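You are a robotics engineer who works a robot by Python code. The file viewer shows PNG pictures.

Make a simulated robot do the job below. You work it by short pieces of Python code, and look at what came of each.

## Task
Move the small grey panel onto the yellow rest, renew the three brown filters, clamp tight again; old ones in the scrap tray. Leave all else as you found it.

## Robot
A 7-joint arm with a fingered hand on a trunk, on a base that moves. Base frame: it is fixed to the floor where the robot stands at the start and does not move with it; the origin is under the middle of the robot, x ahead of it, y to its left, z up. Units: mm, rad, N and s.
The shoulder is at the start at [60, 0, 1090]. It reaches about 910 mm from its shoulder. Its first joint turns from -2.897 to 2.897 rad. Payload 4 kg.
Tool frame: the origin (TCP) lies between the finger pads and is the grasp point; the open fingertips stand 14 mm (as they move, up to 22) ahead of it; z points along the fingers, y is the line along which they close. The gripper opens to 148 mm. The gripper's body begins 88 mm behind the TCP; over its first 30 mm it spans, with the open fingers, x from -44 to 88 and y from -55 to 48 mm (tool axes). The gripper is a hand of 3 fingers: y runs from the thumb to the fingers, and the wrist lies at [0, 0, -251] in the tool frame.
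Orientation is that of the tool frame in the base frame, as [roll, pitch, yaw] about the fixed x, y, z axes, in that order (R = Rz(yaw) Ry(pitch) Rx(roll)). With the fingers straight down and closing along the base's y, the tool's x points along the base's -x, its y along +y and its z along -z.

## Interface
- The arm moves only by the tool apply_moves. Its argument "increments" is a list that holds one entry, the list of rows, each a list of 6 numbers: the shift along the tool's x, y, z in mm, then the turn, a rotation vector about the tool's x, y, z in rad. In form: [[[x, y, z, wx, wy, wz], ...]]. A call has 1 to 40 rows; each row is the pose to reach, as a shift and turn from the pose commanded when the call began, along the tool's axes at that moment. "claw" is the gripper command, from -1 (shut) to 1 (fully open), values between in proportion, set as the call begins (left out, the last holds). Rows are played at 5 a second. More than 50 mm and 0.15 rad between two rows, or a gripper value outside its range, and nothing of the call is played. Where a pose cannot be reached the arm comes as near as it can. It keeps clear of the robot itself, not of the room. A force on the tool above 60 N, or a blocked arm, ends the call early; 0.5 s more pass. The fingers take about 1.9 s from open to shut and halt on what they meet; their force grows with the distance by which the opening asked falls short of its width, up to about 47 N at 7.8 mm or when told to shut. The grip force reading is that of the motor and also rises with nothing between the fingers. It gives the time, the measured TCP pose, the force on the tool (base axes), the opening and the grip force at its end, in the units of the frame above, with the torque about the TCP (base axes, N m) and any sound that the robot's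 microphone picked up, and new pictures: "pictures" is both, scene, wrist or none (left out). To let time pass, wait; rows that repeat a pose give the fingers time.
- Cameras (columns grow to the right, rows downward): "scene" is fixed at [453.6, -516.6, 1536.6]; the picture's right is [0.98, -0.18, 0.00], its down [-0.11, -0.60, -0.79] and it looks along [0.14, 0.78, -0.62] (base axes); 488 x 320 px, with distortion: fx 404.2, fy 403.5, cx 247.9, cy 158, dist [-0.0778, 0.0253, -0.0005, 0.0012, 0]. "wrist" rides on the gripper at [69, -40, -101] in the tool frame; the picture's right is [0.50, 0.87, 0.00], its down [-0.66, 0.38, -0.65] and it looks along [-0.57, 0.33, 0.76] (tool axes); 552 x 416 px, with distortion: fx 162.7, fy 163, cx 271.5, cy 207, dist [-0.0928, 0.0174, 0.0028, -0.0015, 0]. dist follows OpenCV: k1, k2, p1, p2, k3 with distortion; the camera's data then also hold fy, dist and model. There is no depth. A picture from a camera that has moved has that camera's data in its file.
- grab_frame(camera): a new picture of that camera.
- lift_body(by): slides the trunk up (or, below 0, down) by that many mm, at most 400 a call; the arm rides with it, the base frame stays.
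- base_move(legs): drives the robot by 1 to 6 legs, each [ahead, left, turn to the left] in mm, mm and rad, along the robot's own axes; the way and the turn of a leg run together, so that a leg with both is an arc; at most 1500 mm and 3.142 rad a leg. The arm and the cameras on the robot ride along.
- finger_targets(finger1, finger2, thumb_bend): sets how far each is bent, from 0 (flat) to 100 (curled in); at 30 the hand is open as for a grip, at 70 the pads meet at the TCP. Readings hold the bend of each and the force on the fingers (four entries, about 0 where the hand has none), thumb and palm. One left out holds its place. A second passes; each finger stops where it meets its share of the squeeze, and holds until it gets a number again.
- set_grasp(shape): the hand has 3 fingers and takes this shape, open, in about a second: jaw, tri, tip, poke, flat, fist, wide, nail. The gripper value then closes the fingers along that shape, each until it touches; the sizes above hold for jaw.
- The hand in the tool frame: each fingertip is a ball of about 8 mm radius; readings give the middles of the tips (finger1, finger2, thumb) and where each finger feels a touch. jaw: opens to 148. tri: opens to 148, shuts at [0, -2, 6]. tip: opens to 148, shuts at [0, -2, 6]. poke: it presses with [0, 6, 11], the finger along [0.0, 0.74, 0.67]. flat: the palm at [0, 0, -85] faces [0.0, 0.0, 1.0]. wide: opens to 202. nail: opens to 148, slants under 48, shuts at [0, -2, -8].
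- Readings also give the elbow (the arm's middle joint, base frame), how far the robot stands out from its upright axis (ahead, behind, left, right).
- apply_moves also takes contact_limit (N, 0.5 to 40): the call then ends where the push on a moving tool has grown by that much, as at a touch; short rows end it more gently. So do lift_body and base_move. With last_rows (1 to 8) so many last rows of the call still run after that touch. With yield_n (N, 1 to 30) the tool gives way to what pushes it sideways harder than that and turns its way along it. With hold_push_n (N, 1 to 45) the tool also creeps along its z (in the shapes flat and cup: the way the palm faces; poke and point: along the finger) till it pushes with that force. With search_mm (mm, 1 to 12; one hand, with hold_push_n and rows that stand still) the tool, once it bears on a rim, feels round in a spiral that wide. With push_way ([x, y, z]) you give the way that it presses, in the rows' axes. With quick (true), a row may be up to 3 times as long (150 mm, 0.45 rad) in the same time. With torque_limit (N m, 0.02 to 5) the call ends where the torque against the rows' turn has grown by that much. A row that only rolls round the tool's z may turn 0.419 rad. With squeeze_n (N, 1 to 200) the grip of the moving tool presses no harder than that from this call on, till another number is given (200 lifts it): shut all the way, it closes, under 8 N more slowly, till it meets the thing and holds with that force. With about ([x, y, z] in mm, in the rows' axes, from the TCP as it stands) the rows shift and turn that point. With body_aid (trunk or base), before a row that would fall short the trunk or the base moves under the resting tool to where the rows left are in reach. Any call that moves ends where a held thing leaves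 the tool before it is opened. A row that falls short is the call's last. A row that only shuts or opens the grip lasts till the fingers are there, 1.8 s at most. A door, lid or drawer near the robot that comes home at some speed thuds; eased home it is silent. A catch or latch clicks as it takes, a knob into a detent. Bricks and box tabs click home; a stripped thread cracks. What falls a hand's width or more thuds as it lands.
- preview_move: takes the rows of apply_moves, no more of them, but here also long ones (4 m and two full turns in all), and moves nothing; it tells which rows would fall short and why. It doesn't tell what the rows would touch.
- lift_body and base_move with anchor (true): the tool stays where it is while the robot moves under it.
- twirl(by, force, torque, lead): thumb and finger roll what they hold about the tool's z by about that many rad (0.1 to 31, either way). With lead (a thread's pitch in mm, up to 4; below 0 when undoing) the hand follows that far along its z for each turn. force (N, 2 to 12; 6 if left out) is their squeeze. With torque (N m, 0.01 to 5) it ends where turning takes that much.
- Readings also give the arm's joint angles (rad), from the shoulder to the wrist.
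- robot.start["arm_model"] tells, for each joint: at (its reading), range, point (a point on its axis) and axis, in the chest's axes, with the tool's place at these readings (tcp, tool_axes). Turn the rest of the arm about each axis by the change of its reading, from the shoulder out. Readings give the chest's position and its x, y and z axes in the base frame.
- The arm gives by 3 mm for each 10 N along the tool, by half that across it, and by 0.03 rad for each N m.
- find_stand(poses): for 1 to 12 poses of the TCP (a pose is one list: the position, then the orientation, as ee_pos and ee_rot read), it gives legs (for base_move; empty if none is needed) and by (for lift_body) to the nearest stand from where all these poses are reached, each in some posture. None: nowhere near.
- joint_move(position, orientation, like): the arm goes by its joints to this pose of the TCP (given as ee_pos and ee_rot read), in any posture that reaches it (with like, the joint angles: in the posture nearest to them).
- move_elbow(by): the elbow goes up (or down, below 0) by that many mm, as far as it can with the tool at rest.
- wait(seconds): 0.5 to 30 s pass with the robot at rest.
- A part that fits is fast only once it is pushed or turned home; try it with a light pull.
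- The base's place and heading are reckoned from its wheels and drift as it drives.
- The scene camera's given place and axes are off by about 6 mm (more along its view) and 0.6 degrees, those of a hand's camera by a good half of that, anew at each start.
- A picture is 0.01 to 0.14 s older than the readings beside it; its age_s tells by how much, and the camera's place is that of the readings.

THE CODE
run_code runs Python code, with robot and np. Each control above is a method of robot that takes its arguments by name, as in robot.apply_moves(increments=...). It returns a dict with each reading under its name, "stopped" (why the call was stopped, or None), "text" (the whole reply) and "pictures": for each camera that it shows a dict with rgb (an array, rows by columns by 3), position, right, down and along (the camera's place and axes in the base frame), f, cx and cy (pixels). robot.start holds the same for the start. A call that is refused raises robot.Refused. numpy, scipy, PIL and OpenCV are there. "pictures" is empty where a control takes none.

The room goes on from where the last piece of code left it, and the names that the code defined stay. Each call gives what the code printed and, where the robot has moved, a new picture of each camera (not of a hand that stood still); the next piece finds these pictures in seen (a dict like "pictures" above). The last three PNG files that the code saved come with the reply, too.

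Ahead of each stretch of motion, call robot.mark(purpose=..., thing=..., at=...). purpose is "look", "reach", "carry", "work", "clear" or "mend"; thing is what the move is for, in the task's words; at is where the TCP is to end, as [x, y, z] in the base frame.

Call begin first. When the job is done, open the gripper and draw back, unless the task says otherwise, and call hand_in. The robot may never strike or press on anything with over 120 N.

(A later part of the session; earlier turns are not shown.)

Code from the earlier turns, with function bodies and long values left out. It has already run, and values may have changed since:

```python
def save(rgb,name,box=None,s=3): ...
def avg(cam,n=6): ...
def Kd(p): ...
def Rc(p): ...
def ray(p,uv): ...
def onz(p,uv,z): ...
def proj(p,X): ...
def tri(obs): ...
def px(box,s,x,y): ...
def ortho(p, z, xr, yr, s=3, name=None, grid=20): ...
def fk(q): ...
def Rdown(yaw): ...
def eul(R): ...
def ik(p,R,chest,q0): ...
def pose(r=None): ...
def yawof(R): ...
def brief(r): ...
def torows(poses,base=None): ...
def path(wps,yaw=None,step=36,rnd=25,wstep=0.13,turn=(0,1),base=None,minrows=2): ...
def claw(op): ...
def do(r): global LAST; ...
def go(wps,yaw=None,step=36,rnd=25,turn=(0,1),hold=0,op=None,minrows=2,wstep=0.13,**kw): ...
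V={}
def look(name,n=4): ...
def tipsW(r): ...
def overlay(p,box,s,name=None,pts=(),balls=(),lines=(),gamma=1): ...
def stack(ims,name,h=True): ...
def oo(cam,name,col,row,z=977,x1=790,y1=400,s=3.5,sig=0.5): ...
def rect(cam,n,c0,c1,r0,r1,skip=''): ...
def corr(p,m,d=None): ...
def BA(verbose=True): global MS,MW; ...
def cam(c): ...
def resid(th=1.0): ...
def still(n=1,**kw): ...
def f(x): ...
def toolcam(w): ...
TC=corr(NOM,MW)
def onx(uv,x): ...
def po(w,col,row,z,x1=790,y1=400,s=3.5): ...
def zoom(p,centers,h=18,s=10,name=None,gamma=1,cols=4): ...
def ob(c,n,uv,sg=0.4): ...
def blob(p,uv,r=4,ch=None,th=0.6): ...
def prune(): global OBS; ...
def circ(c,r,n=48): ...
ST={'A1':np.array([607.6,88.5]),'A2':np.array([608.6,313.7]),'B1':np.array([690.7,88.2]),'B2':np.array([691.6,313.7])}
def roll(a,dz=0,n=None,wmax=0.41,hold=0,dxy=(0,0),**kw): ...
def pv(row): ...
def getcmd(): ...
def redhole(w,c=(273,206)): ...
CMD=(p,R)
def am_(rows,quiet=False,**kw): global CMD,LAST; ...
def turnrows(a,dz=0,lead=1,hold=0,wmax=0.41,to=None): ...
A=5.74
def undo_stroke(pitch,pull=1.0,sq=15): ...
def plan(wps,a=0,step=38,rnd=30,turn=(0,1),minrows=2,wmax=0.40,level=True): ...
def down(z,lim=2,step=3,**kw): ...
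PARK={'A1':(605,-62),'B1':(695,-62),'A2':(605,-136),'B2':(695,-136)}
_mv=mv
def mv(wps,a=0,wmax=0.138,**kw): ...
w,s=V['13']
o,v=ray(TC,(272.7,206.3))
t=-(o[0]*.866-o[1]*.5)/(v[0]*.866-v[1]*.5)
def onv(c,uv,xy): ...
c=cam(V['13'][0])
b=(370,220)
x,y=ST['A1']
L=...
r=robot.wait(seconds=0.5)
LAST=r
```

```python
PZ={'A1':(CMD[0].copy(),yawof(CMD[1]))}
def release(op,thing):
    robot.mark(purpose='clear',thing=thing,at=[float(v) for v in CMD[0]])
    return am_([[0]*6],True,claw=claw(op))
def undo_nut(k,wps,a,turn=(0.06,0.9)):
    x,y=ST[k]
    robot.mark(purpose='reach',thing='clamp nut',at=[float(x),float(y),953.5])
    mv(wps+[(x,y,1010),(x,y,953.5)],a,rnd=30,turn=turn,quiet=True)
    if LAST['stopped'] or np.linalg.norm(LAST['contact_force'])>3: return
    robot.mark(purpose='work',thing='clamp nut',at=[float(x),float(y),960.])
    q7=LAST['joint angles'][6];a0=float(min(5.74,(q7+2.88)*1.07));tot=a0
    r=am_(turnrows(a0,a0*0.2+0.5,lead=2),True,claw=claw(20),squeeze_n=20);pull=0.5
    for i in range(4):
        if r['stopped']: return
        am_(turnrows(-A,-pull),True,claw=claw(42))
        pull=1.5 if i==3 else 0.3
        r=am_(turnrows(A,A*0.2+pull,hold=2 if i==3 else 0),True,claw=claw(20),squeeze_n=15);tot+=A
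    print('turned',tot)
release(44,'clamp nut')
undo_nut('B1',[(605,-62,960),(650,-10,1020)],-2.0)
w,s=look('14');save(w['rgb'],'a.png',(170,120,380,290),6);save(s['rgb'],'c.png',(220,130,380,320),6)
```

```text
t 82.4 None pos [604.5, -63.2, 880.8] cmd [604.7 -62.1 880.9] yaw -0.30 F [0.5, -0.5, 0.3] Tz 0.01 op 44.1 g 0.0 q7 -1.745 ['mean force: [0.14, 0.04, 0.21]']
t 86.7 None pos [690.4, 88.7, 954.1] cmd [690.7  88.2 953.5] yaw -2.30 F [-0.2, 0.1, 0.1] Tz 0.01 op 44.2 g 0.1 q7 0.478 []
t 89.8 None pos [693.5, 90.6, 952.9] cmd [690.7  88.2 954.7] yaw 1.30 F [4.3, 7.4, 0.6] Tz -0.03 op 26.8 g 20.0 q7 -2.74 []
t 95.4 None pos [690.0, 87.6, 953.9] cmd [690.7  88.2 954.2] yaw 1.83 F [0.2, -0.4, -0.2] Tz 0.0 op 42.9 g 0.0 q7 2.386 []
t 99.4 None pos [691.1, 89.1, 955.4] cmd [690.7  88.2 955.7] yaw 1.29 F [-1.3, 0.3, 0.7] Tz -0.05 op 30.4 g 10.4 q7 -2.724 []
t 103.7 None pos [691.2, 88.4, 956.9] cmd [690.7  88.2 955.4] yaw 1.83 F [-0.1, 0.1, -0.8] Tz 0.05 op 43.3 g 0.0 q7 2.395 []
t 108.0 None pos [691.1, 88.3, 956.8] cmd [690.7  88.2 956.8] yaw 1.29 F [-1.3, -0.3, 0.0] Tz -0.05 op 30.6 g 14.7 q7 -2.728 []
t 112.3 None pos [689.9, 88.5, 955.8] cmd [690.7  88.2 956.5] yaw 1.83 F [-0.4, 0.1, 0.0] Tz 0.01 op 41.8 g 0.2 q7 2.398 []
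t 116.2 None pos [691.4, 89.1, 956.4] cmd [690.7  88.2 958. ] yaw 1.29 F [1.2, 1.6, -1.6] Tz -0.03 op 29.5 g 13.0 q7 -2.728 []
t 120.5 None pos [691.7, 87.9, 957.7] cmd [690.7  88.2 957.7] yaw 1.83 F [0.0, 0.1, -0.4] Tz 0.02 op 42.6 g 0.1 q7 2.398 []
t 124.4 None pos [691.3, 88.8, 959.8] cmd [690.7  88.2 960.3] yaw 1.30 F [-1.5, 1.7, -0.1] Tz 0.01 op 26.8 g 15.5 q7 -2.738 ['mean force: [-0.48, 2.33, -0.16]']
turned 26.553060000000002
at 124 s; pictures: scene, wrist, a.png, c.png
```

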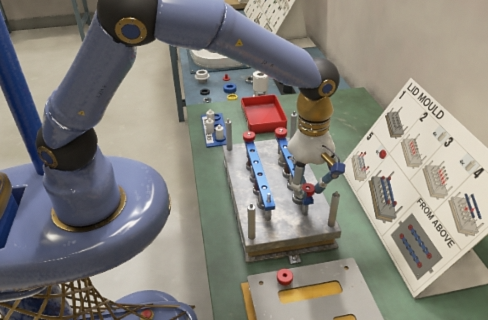

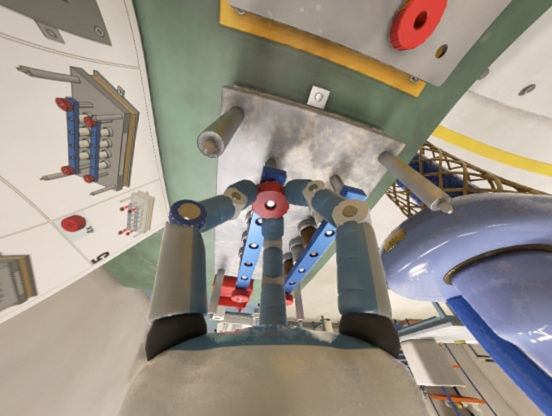

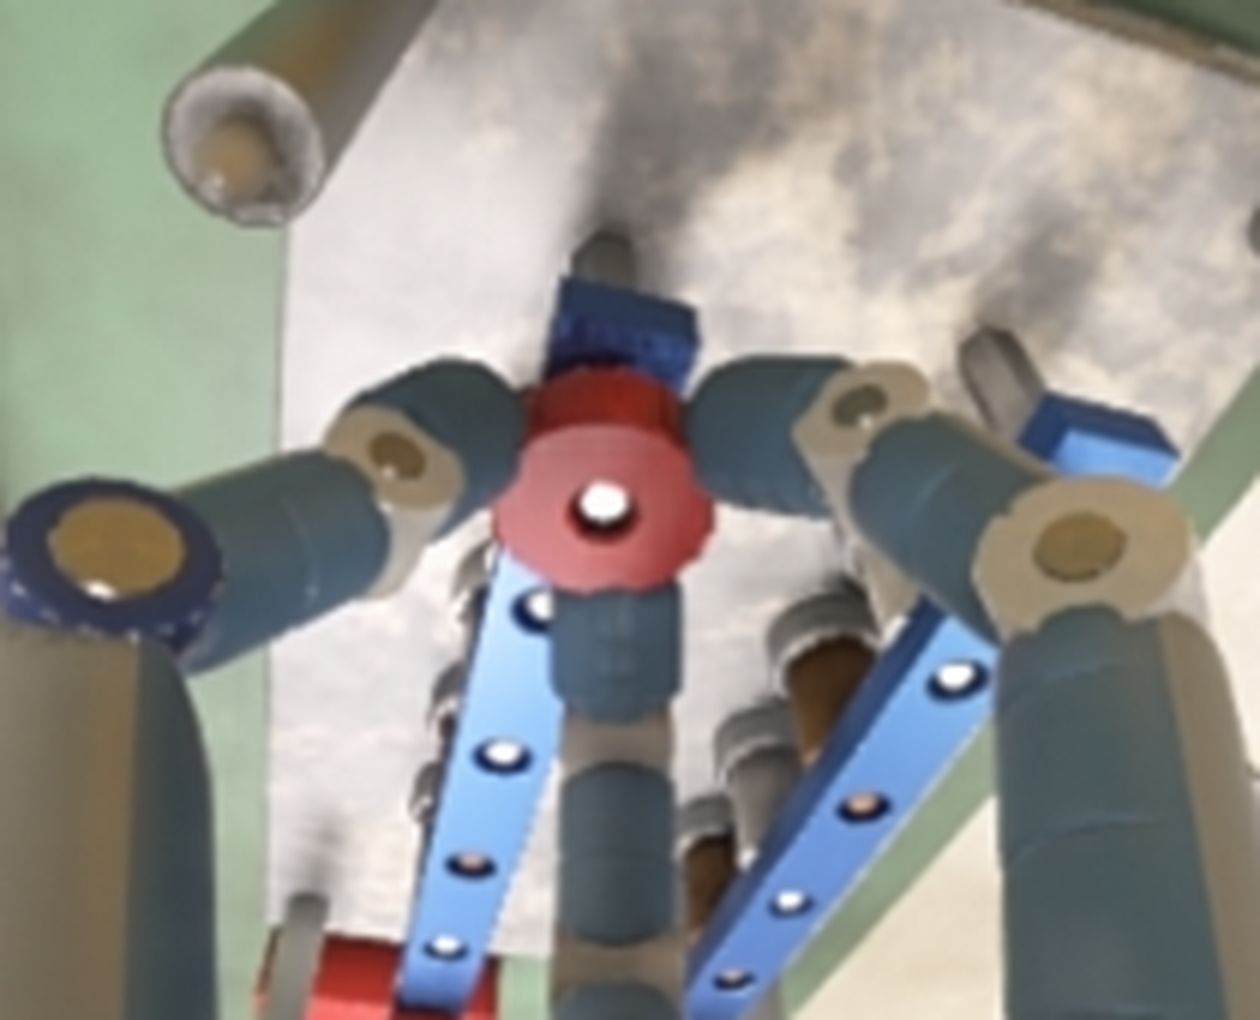

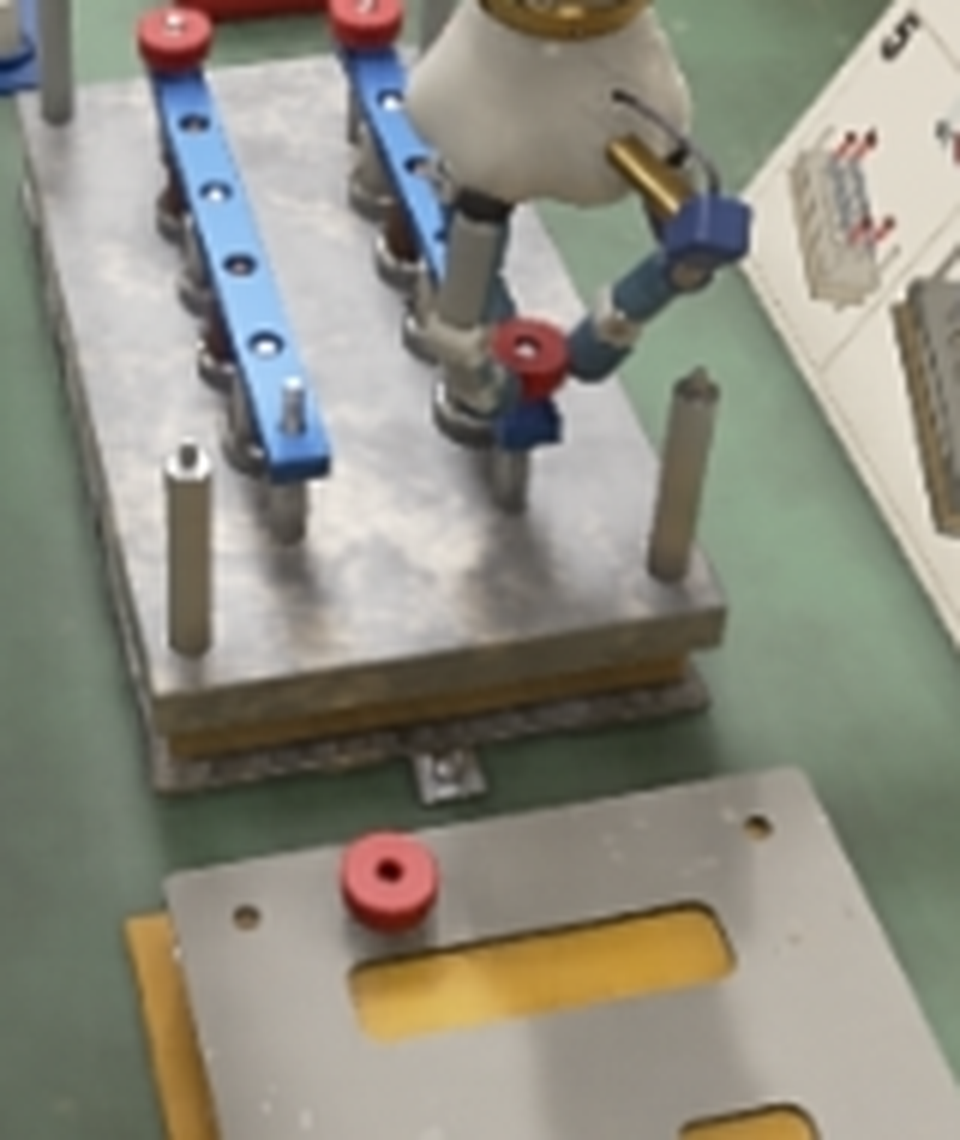

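```python
def park_nut(k,a,via=()):
    x,y=CMD[0][:2];X,Y=PARK[k]
    robot.mark(purpose='carry',thing='clamp nut',at=[X,Y,881])
    r=am_([[0,0,-z,0,0,-0.03*z] for z in (4,8,12)],True,contact_limit=6)
    if r['stopped']: return False
    mv([(x,y,1015)]+list(via)+[(X,Y,1008),(X,Y,888)],a,rnd=35,turn=(0.03,0.97),quiet=True)
    if LAST['stopped']: return False
    mv([(X,Y,877)],step=3,contact_limit=2,check=False,quiet=True)
    PZ[k]=(CMD[0].copy(),yawof(CMD[1]));return True
print(park_nut('B1',-1.9))
w,s=look('15');save(w['rgb'],'a.png',(170,120,380,290),6);save(s['rgb'],'c.png',(220,130,380,320),6)
```

```text
t 125.5 None pos [690.7, 87.7, 971.0] cmd [690.7  88.2 972.3] yaw 1.65 F [-2.0, 1.3, -1.1] Tz -0.01 op 26.8 g 10.3 q7 -3.004 []
t 129.4 None pos [695.6, -62.1, 886.8] cmd [695. -62. 888.] yaw -0.24 F [0.2, 0.3, 0.0] Tz 0.04 op 27.4 g 10.6 q7 -1.552 []
t 131.1 stopped in row 6: the force on the tool changed by as much as was asked; the commanded pose now lies on the row's line, as far along as the tool got pos [695.7, -61.9, 881.5] cmd [695.2 -62.1 880.2] yaw -0.25 F [-0.4, -0.2, 0.5] Tz 0.0 op 27.4 g 12.1 q7 -1.55 []
True
at 131 s; pictures: scene, wrist, a.png, c.png
```

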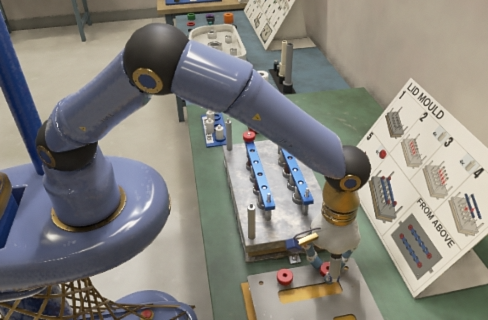

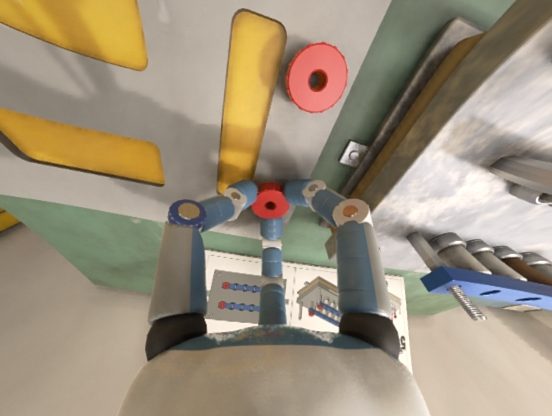

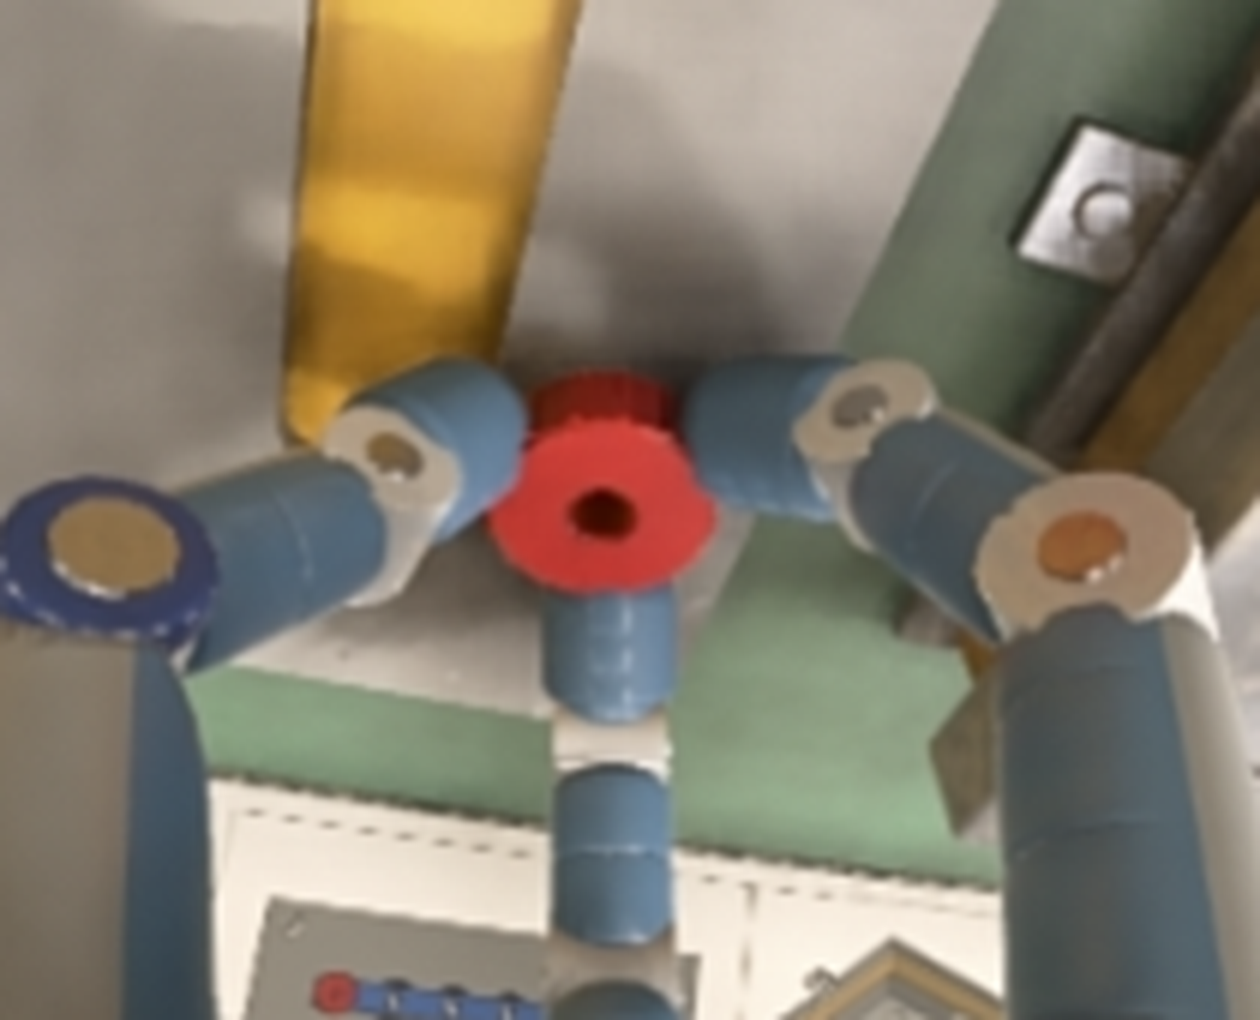

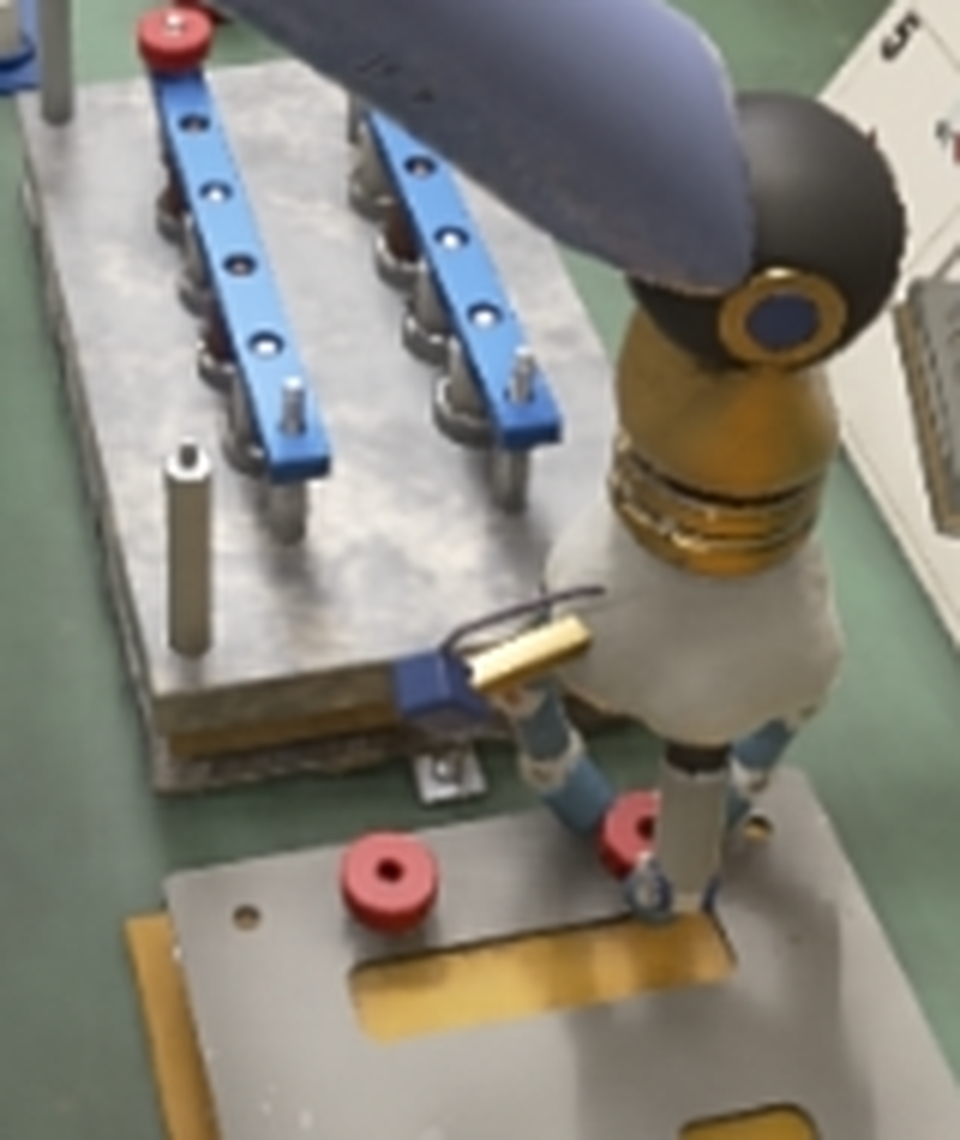

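```python
release(44,'clamp nut')
undo_nut('B2',[(695,-62,965),(690,-5,1022)],-1.95)
w,s=look('16');save(w['rgb'],'a.png',(170,120,380,290),6);save(s['rgb'],'c.png',(200,60,380,320),5)
```

```text
t 132.4 None pos [695.7, -61.9, 881.1] cmd [695.2 -62.1 880.2] yaw -0.25 F [0.2, -0.1, 0.8] Tz 0.0 op 43.9 g 0.2 q7 -1.55 ['mean force: [0.12, 0.16, 0.7]']
t 136.6 None pos [690.7, 314.0, 953.7] cmd [691.6 313.7 953.5] yaw -2.20 F [-0.3, 0.8, 0.2] Tz 0.01 op 44.3 g 0.1 q7 0.995 []
t 140.5 None pos [692.2, 317.4, 954.6] cmd [691.6 313.7 954.8] yaw 1.96 F [0.0, 6.6, -0.6] Tz -0.01 op 30.8 g 19.9 q7 -2.662 []
t 145.6 None pos [691.4, 313.0, 952.8] cmd [691.6 313.7 954.3] yaw 2.49 F [0.0, 0.2, 1.1] Tz 0.06 op 41.5 g 0.1 q7 2.417 []
t 149.7 None pos [691.9, 315.1, 954.0] cmd [691.6 313.7 955.8] yaw 1.95 F [4.0, 1.5, -0.5] Tz -0.06 op 25.5 g 15.3 q7 -2.677 []
t 154.4 None pos [691.5, 314.9, 954.3] cmd [691.6 313.7 955.5] yaw 2.48 F [0.1, -0.2, 0.0] Tz 0.02 op 43.1 g 0.1 q7 2.412 []
t 158.8 None pos [690.5, 315.6, 956.1] cmd [691.6 313.7 956.9] yaw 1.96 F [-3.1, 2.3, -0.4] Tz -0.03 op 30.5 g 15.4 q7 -2.69 []
t 163.5 None pos [691.9, 313.5, 955.6] cmd [691.6 313.7 956.6] yaw 2.49 F [0.3, -0.8, -0.1] Tz 0.01 op 41.7 g 0.0 q7 2.407 []
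t 167.6 None pos [691.3, 313.7, 956.2] cmd [691.6 313.7 958.1] yaw 1.95 F [-1.6, 1.6, 0.6] Tz -0.04 op 27.7 g 15.0 q7 -2.693 []
t 171.9 None pos [691.2, 313.9, 956.6] cmd [691.6 313.7 957.8] yaw 2.49 F [0.7, 0.1, 1.1] Tz 0.0 op 42.9 g 0.0 q7 2.402 []
t 175.8 None pos [691.7, 315.2, 961.3] cmd [691.6 313.7 960.4] yaw 1.96 F [0.7, 2.9, 0.4] Tz 0.03 op 29.9 g 14.9 q7 -2.704 ['mean force: [0.21, 3.35, 0.17]']
turned 27.106250000000003
at 176 s; pictures: scene, wrist, a.png, c.png
```

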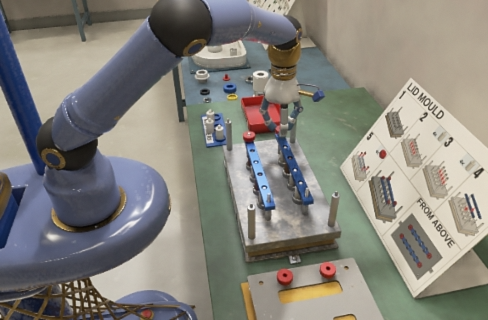

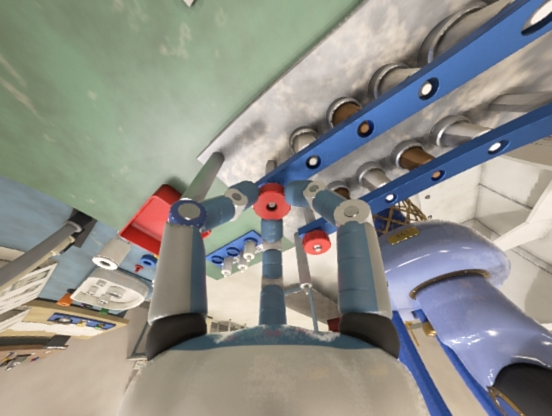

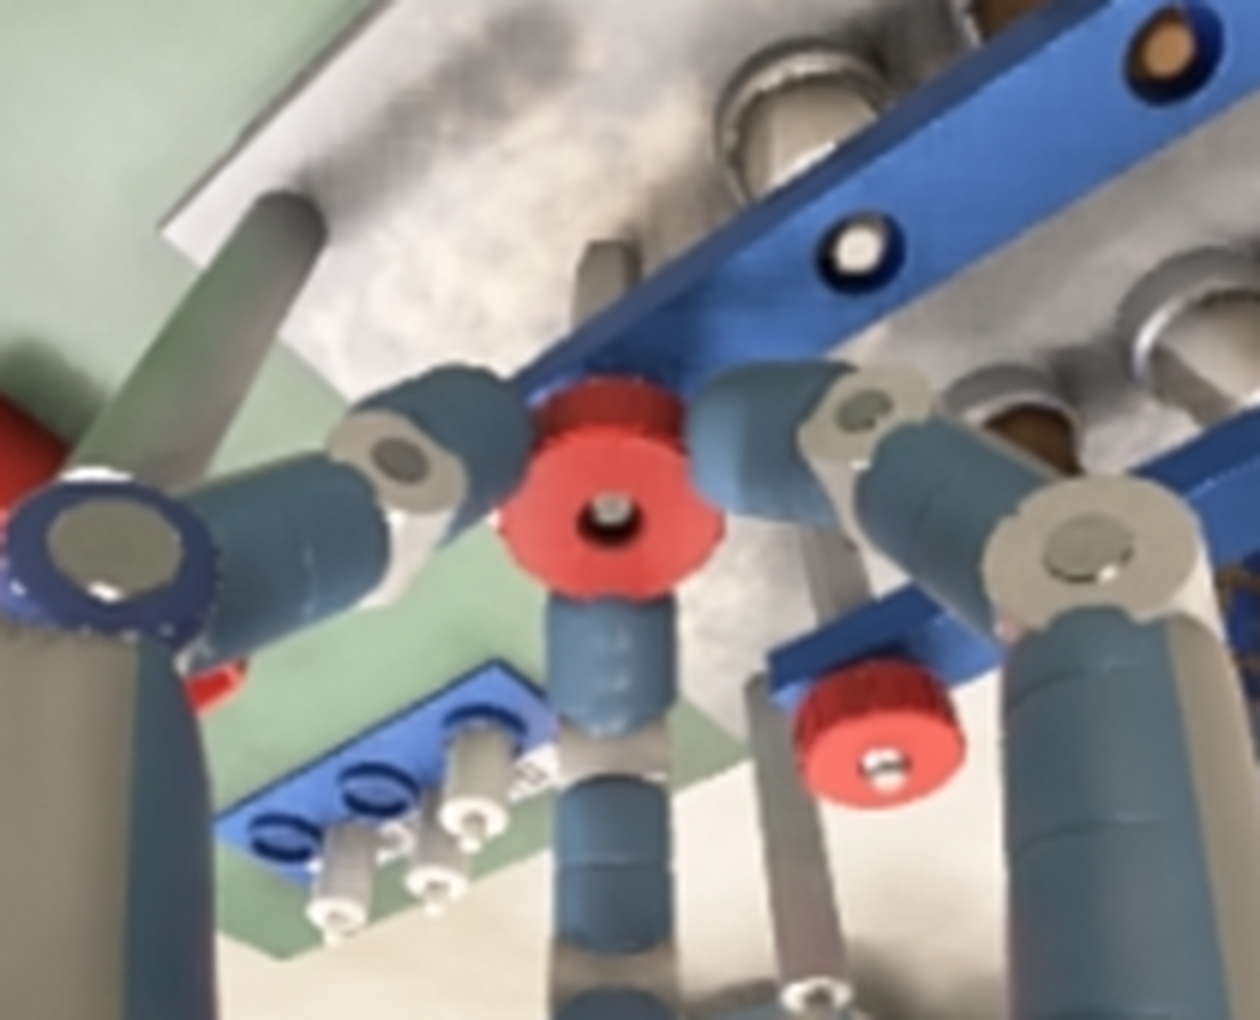

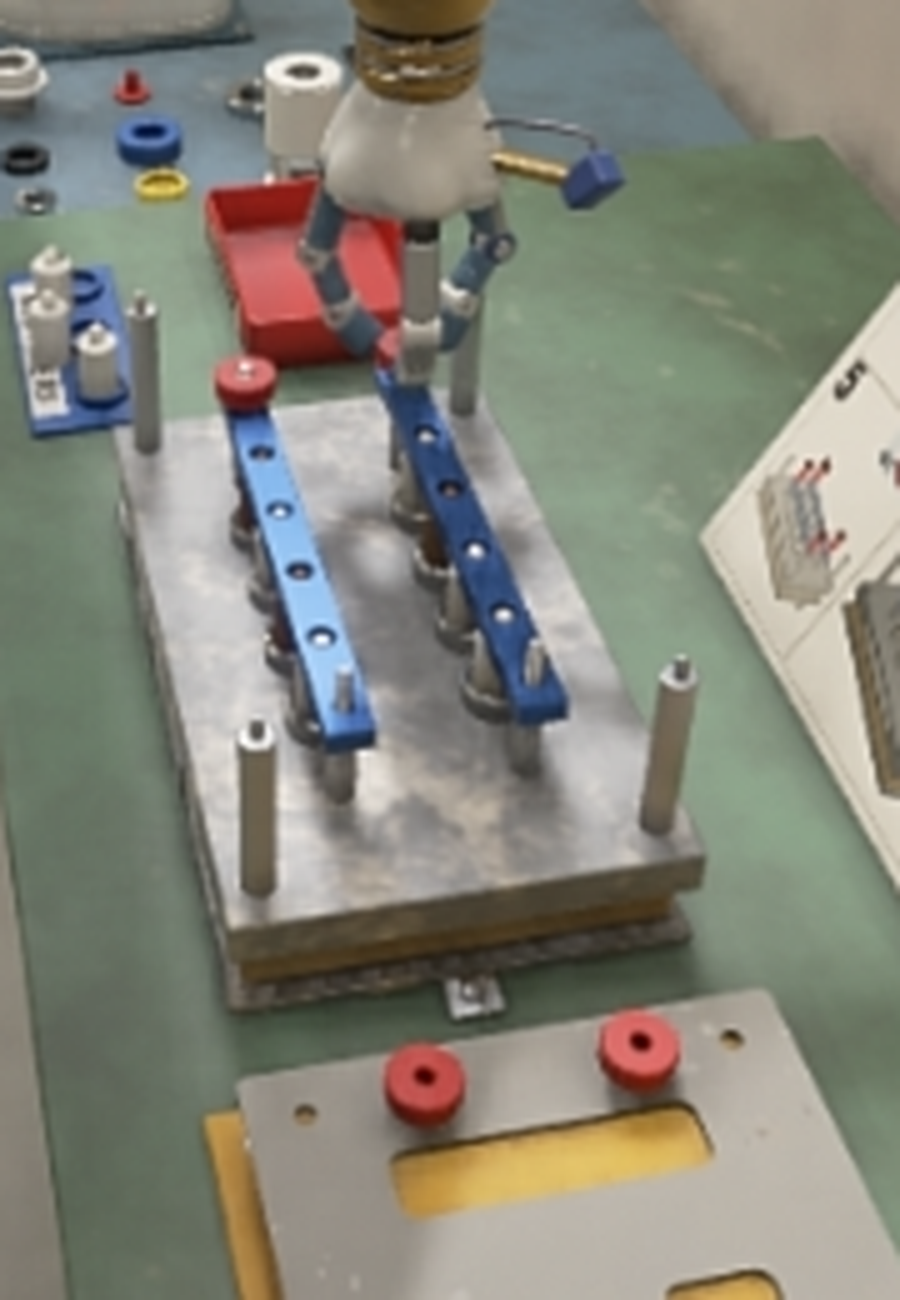

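```python
ok=park_nut('B2',-2.55)
if ok and LAST['stopped'] and 878<LAST['ee_pos'][2]<884:
    release(44,'clamp nut')
    undo_nut('A2',[(695,-136,965),(660,-30,1022)],-1.9)
w,s=look('17');save(w['rgb'],'a.png',(130,120,380,290),6);save(s['rgb'],'c.png',(200,60,380,320),5)
```

```text
t 176.9 None pos [691.8, 314.7, 971.6] cmd [691.6 313.7 972.4] yaw 2.31 F [0.4, 3.3, -1.8] Tz 0.03 op 30.1 g 15.0 q7 -3.007 []
t 180.2 stopped in row 15: the held thing left the tool; the commanded pose is now the measured one pos [693.6, -8.1, 1008.9] cmd [ 695.    -8.3 1011. ] yaw 0.76 F [0.0, 0.1, 0.5] Tz 0.02 op 18.9 g 13.9 q7 -2.321 ['heard: thud']
at 182 s; pictures: scene, wrist, a.png, c.png
```

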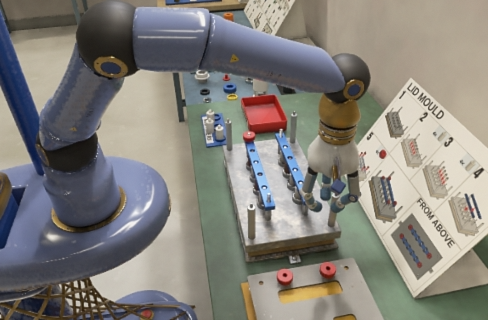

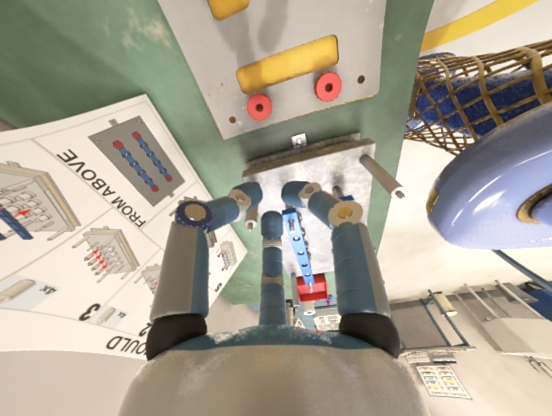

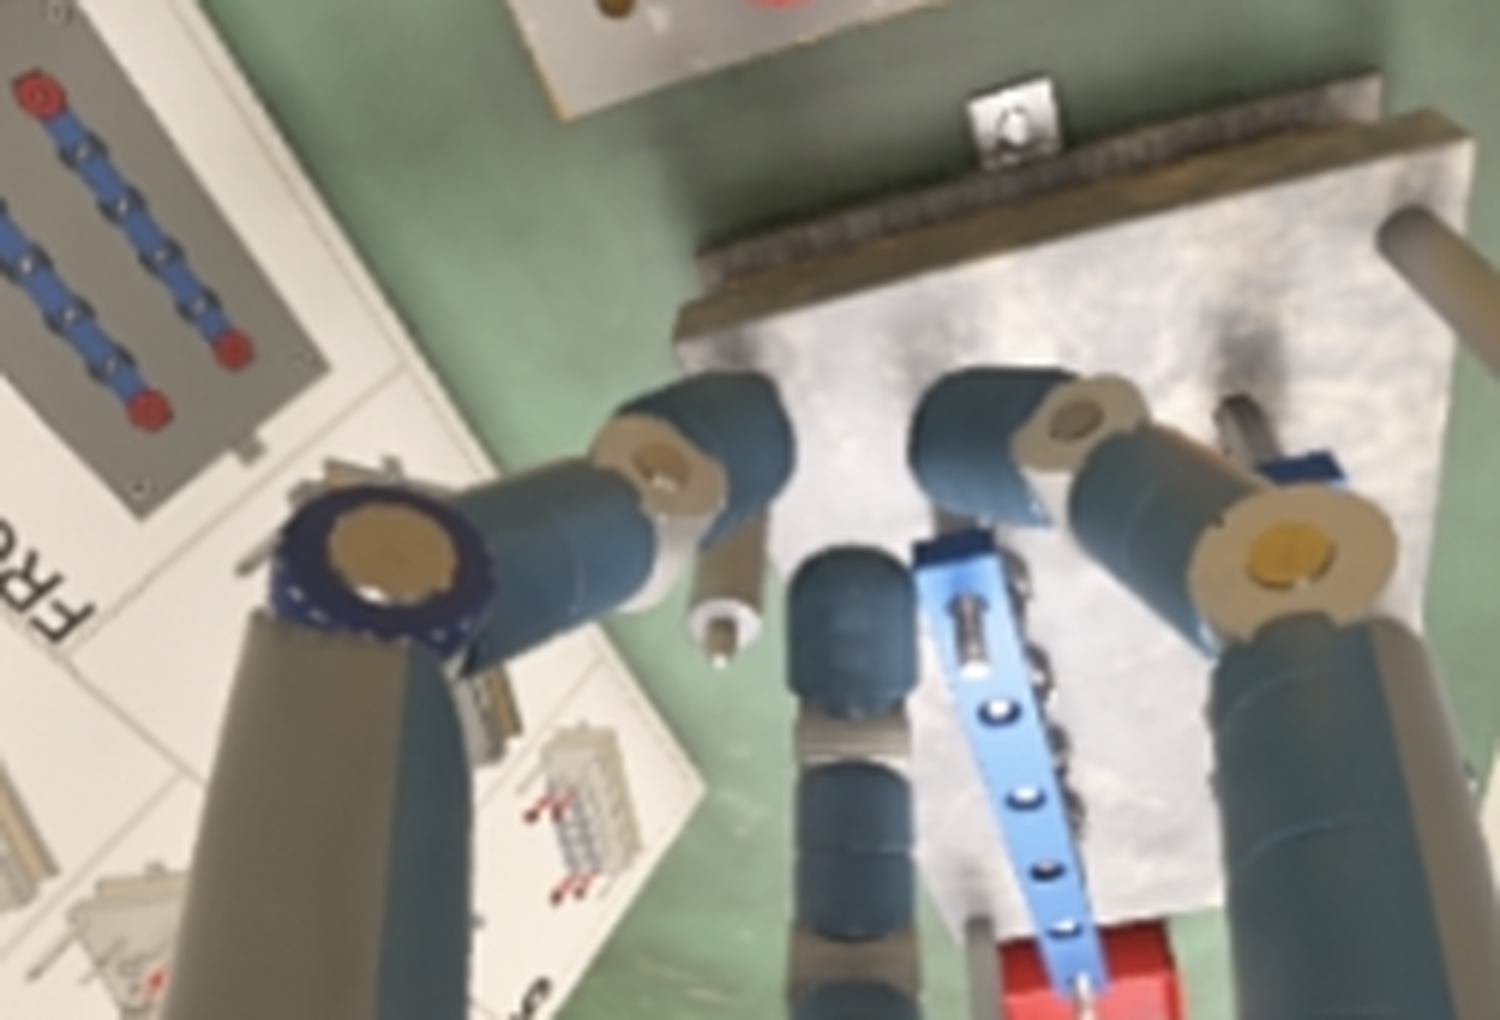

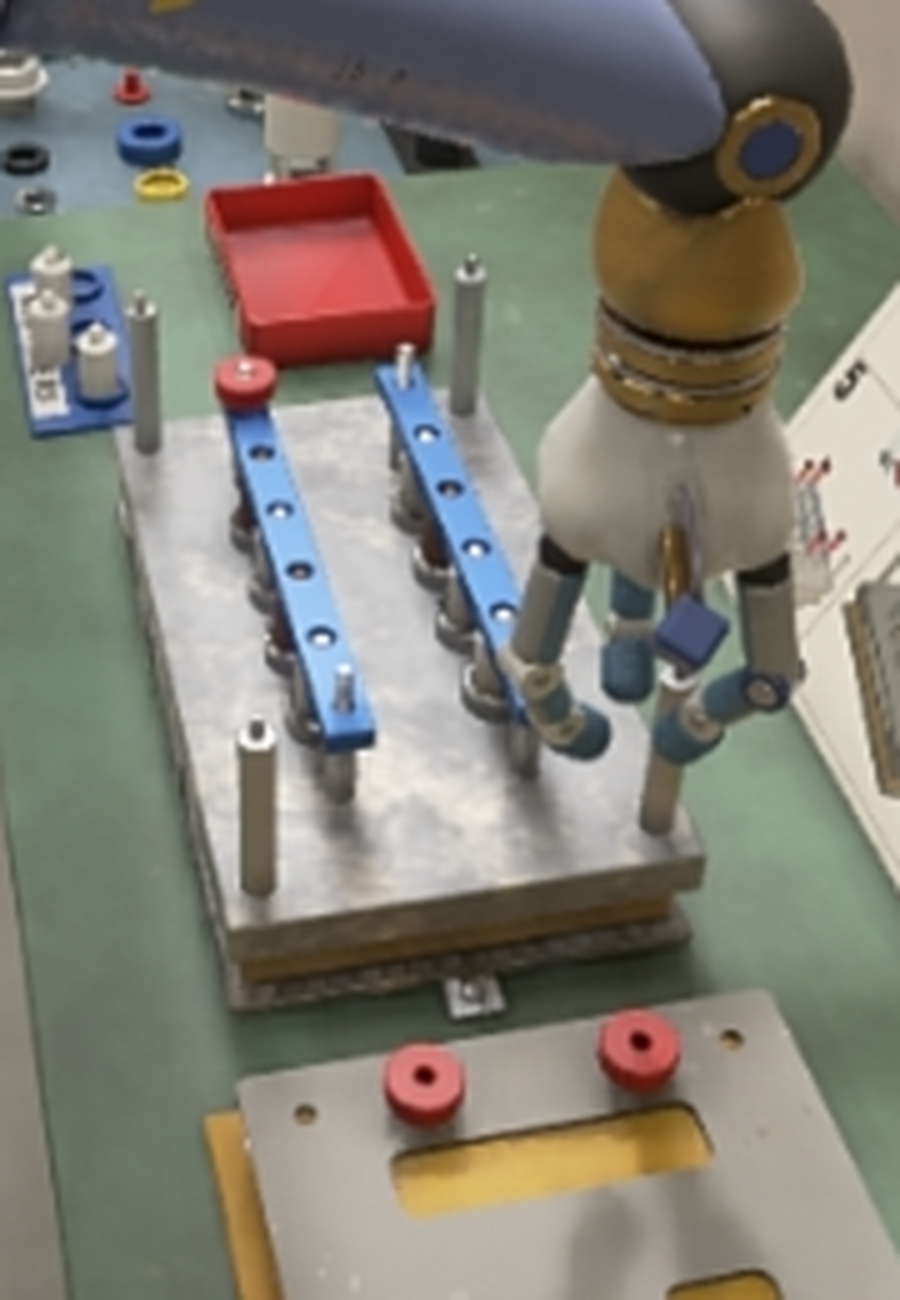

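```python
print(LAST['text'])
w,s=look('17',8)
save(w['rgb'],'a.png',None,3);save(s['rgb'],'b.png',None,3.3)
def redmask(p):
    g=p['rgb'].astype(float);return (g[...,0]>1.6*g[...,1])&(g[...,0]>1.5*g[...,2])&(g[...,0]>50)
from scipy.ndimage import label,center_of_mass
for p in (w,s):
    m=redmask(p);lab,n=label(m)
    print([(np.round(center_of_mass(lab==i)[::-1]).tolist(),int((lab==i).sum())) for i in range(1,n+1) if (lab==i).sum()>1])
```

```text
t: 180.2
ee_pos: [693.6, -8.1, 1008.9]
ee_rot: [3.14, 0.001, -2.378]
contact_force: [0.0, 0.1, 0.5]
wrist_torque: [0.0, -0.01, 0.02]
opening: 18.9
grip_force: 13.9
shape: jaw
bend: [71.0, 71.0, 65.0]
finger forces: [0.1, 0.1, 0.1, 0.1, 0.0, 0.0]
fingertips: [[6.8, 4.2, 1.2], [-7.0, 3.9, 1.1], [0.0, -11.2, 1.5]]
joint angles: [0.922, 0.649, 0.857, 1.511, -0.506, 1.216, -2.321]
elbow: [381.9, 7.6, 1341.4]
joints allow a turn about the tool's z of: [6.283, -1.047]
trunk travel left (down, up): [-524.0, 66.0]
robot x, y, heading: [161.5, 164.5, 0.001]
stands out: [582.0, 329.0, 339.0, 302.0]
chest position: [163.9, 165.1, 1087.9]
chest axes: [[1.0, 0.0013, 0.0], [-0.0013, 1.0, -0.0002], [0.0, 0.0002, 1.0]]
heard: thud
stopped in row 15: the held thing left the tool; the commanded pose is now the measured one
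[([328.0, 86.0], 641), ([259.0, 106.0], 544), ([136.0, 135.0], 42), ([118.0, 145.0], 54), ([168.0, 178.0], 20), ([154.0, 188.0], 27), ([23.0, 212.0], 43), ([95.0, 251.0], 12), ([98.0, 257.0], 11), ([101.0, 262.0], 12), ([104.0, 266.0], 8), ([312.0, 289.0], 574), ([328.0, 302.0], 4)]
[([228.0, 16.0], 35), ([226.0, 78.0], 23), ([263.0, 115.0], 1445), ([382.0, 154.0], 38), ([394.0, 202.0], 4), ([466.0, 208.0], 4), ([472.0, 210.0], 3), ([410.0, 227.0], 9), ([401.0, 236.0], 8), ([429.0, 255.0], 11), ([327.0, 270.0], 210), ([419.0, 264.0], 11), ([284.0, 277.0], 196), ([147.0, 313.0], 64)]
at 182 s; pictures: a.png, b.png
```

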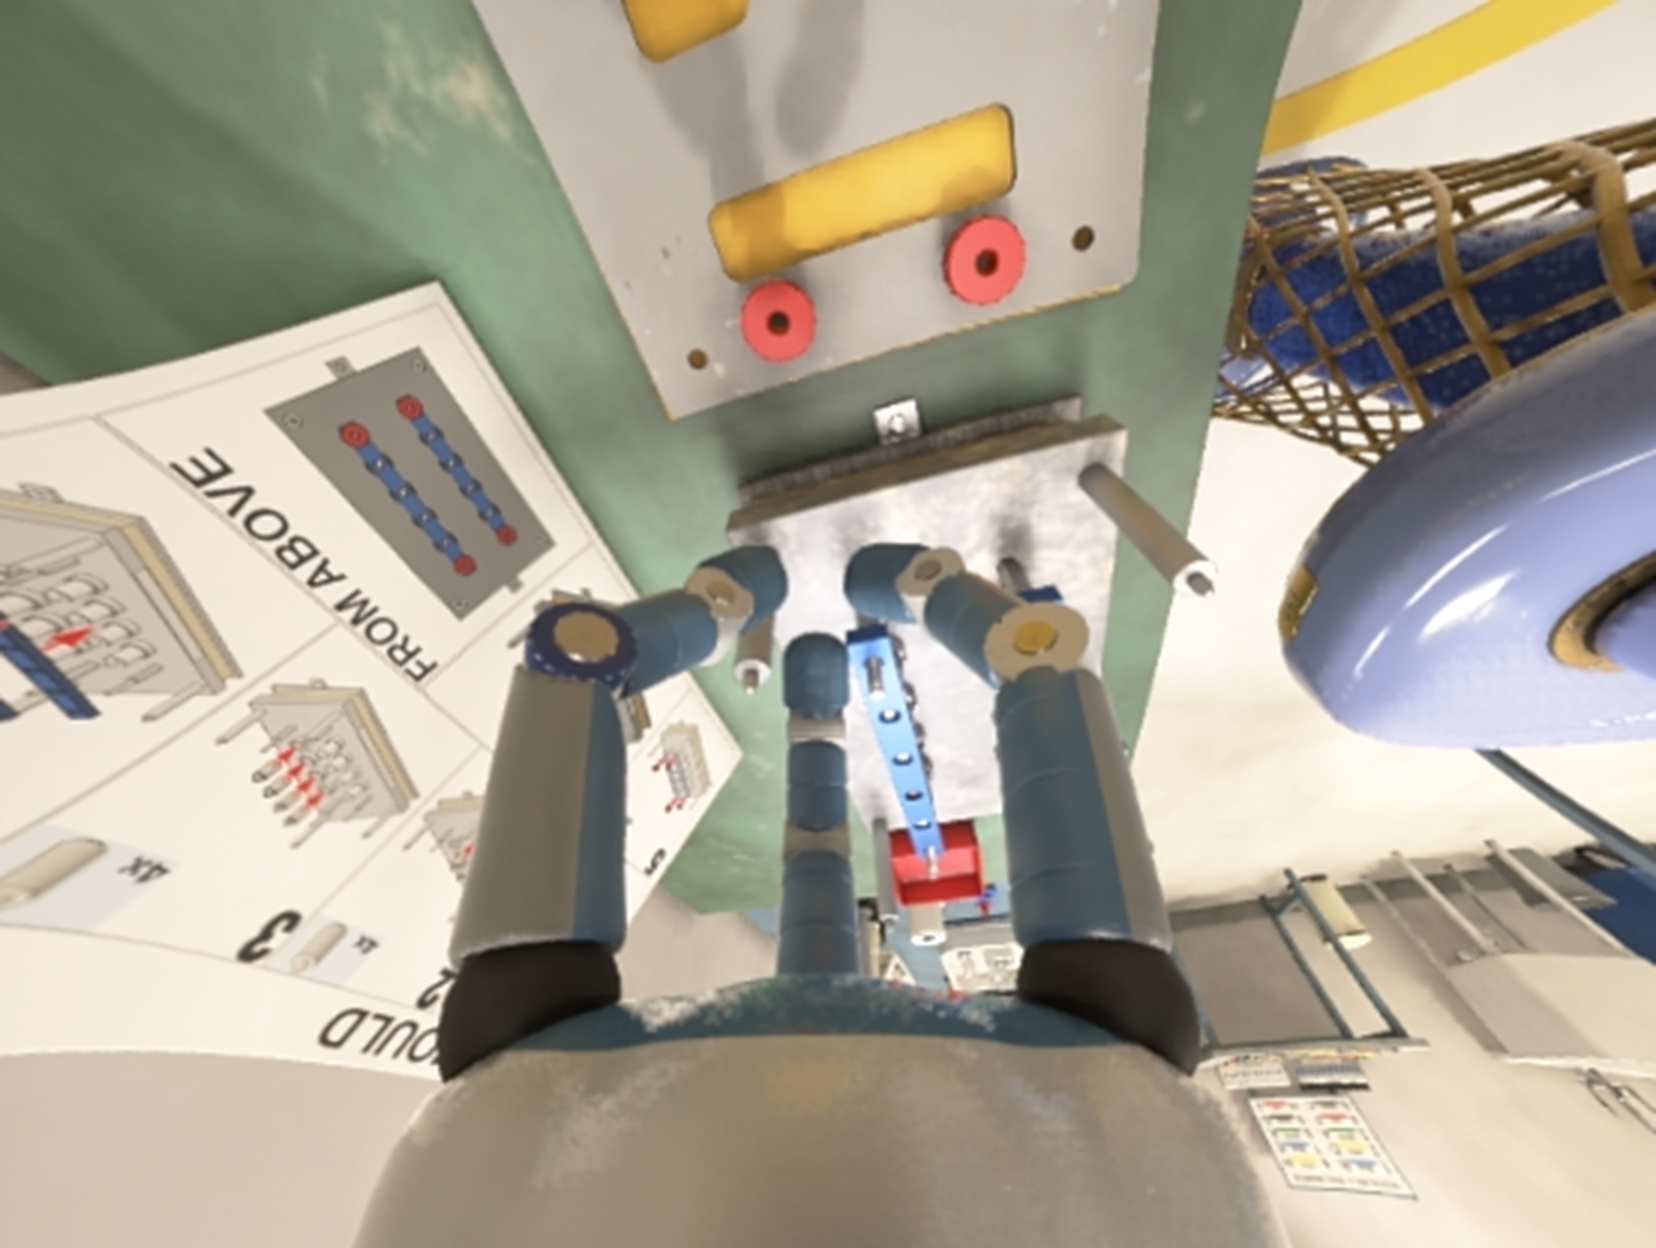

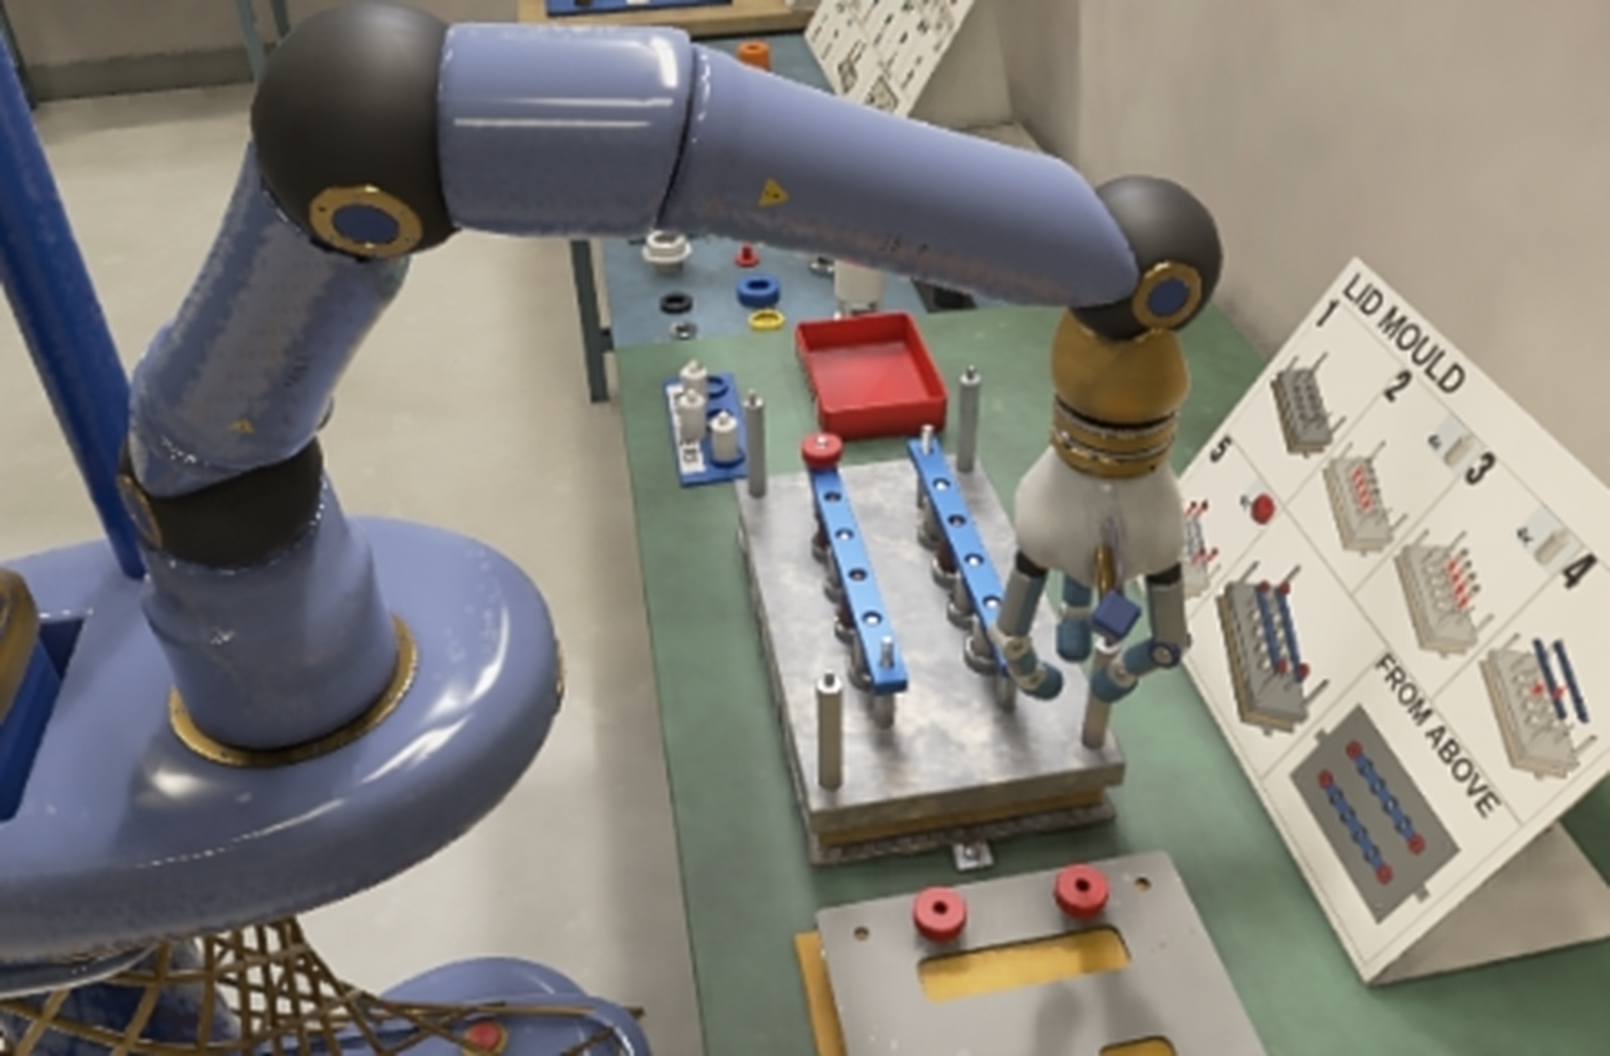

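```python
a=ortho(cam(w),835,(420,1140),(-440,740),1.3,None,50);b=ortho(cam(s),835,(420,1140),(-440,740),1.3,None,50)
a.save('a.png');b.save('b.png')
d=np.abs(s['rgb'].astype(int)-V['16'][1]['rgb'].astype(int)).max(2);d2=np.abs(s['rgb'].astype(int)-V['15'][1]['rgb'].astype(int)).max(2)
save(np.clip(np.minimum(d,d2)*4,0,255),'c.png',None,3)
```

```text
at 182 s; pictures: a.png, b.png, c.png
```

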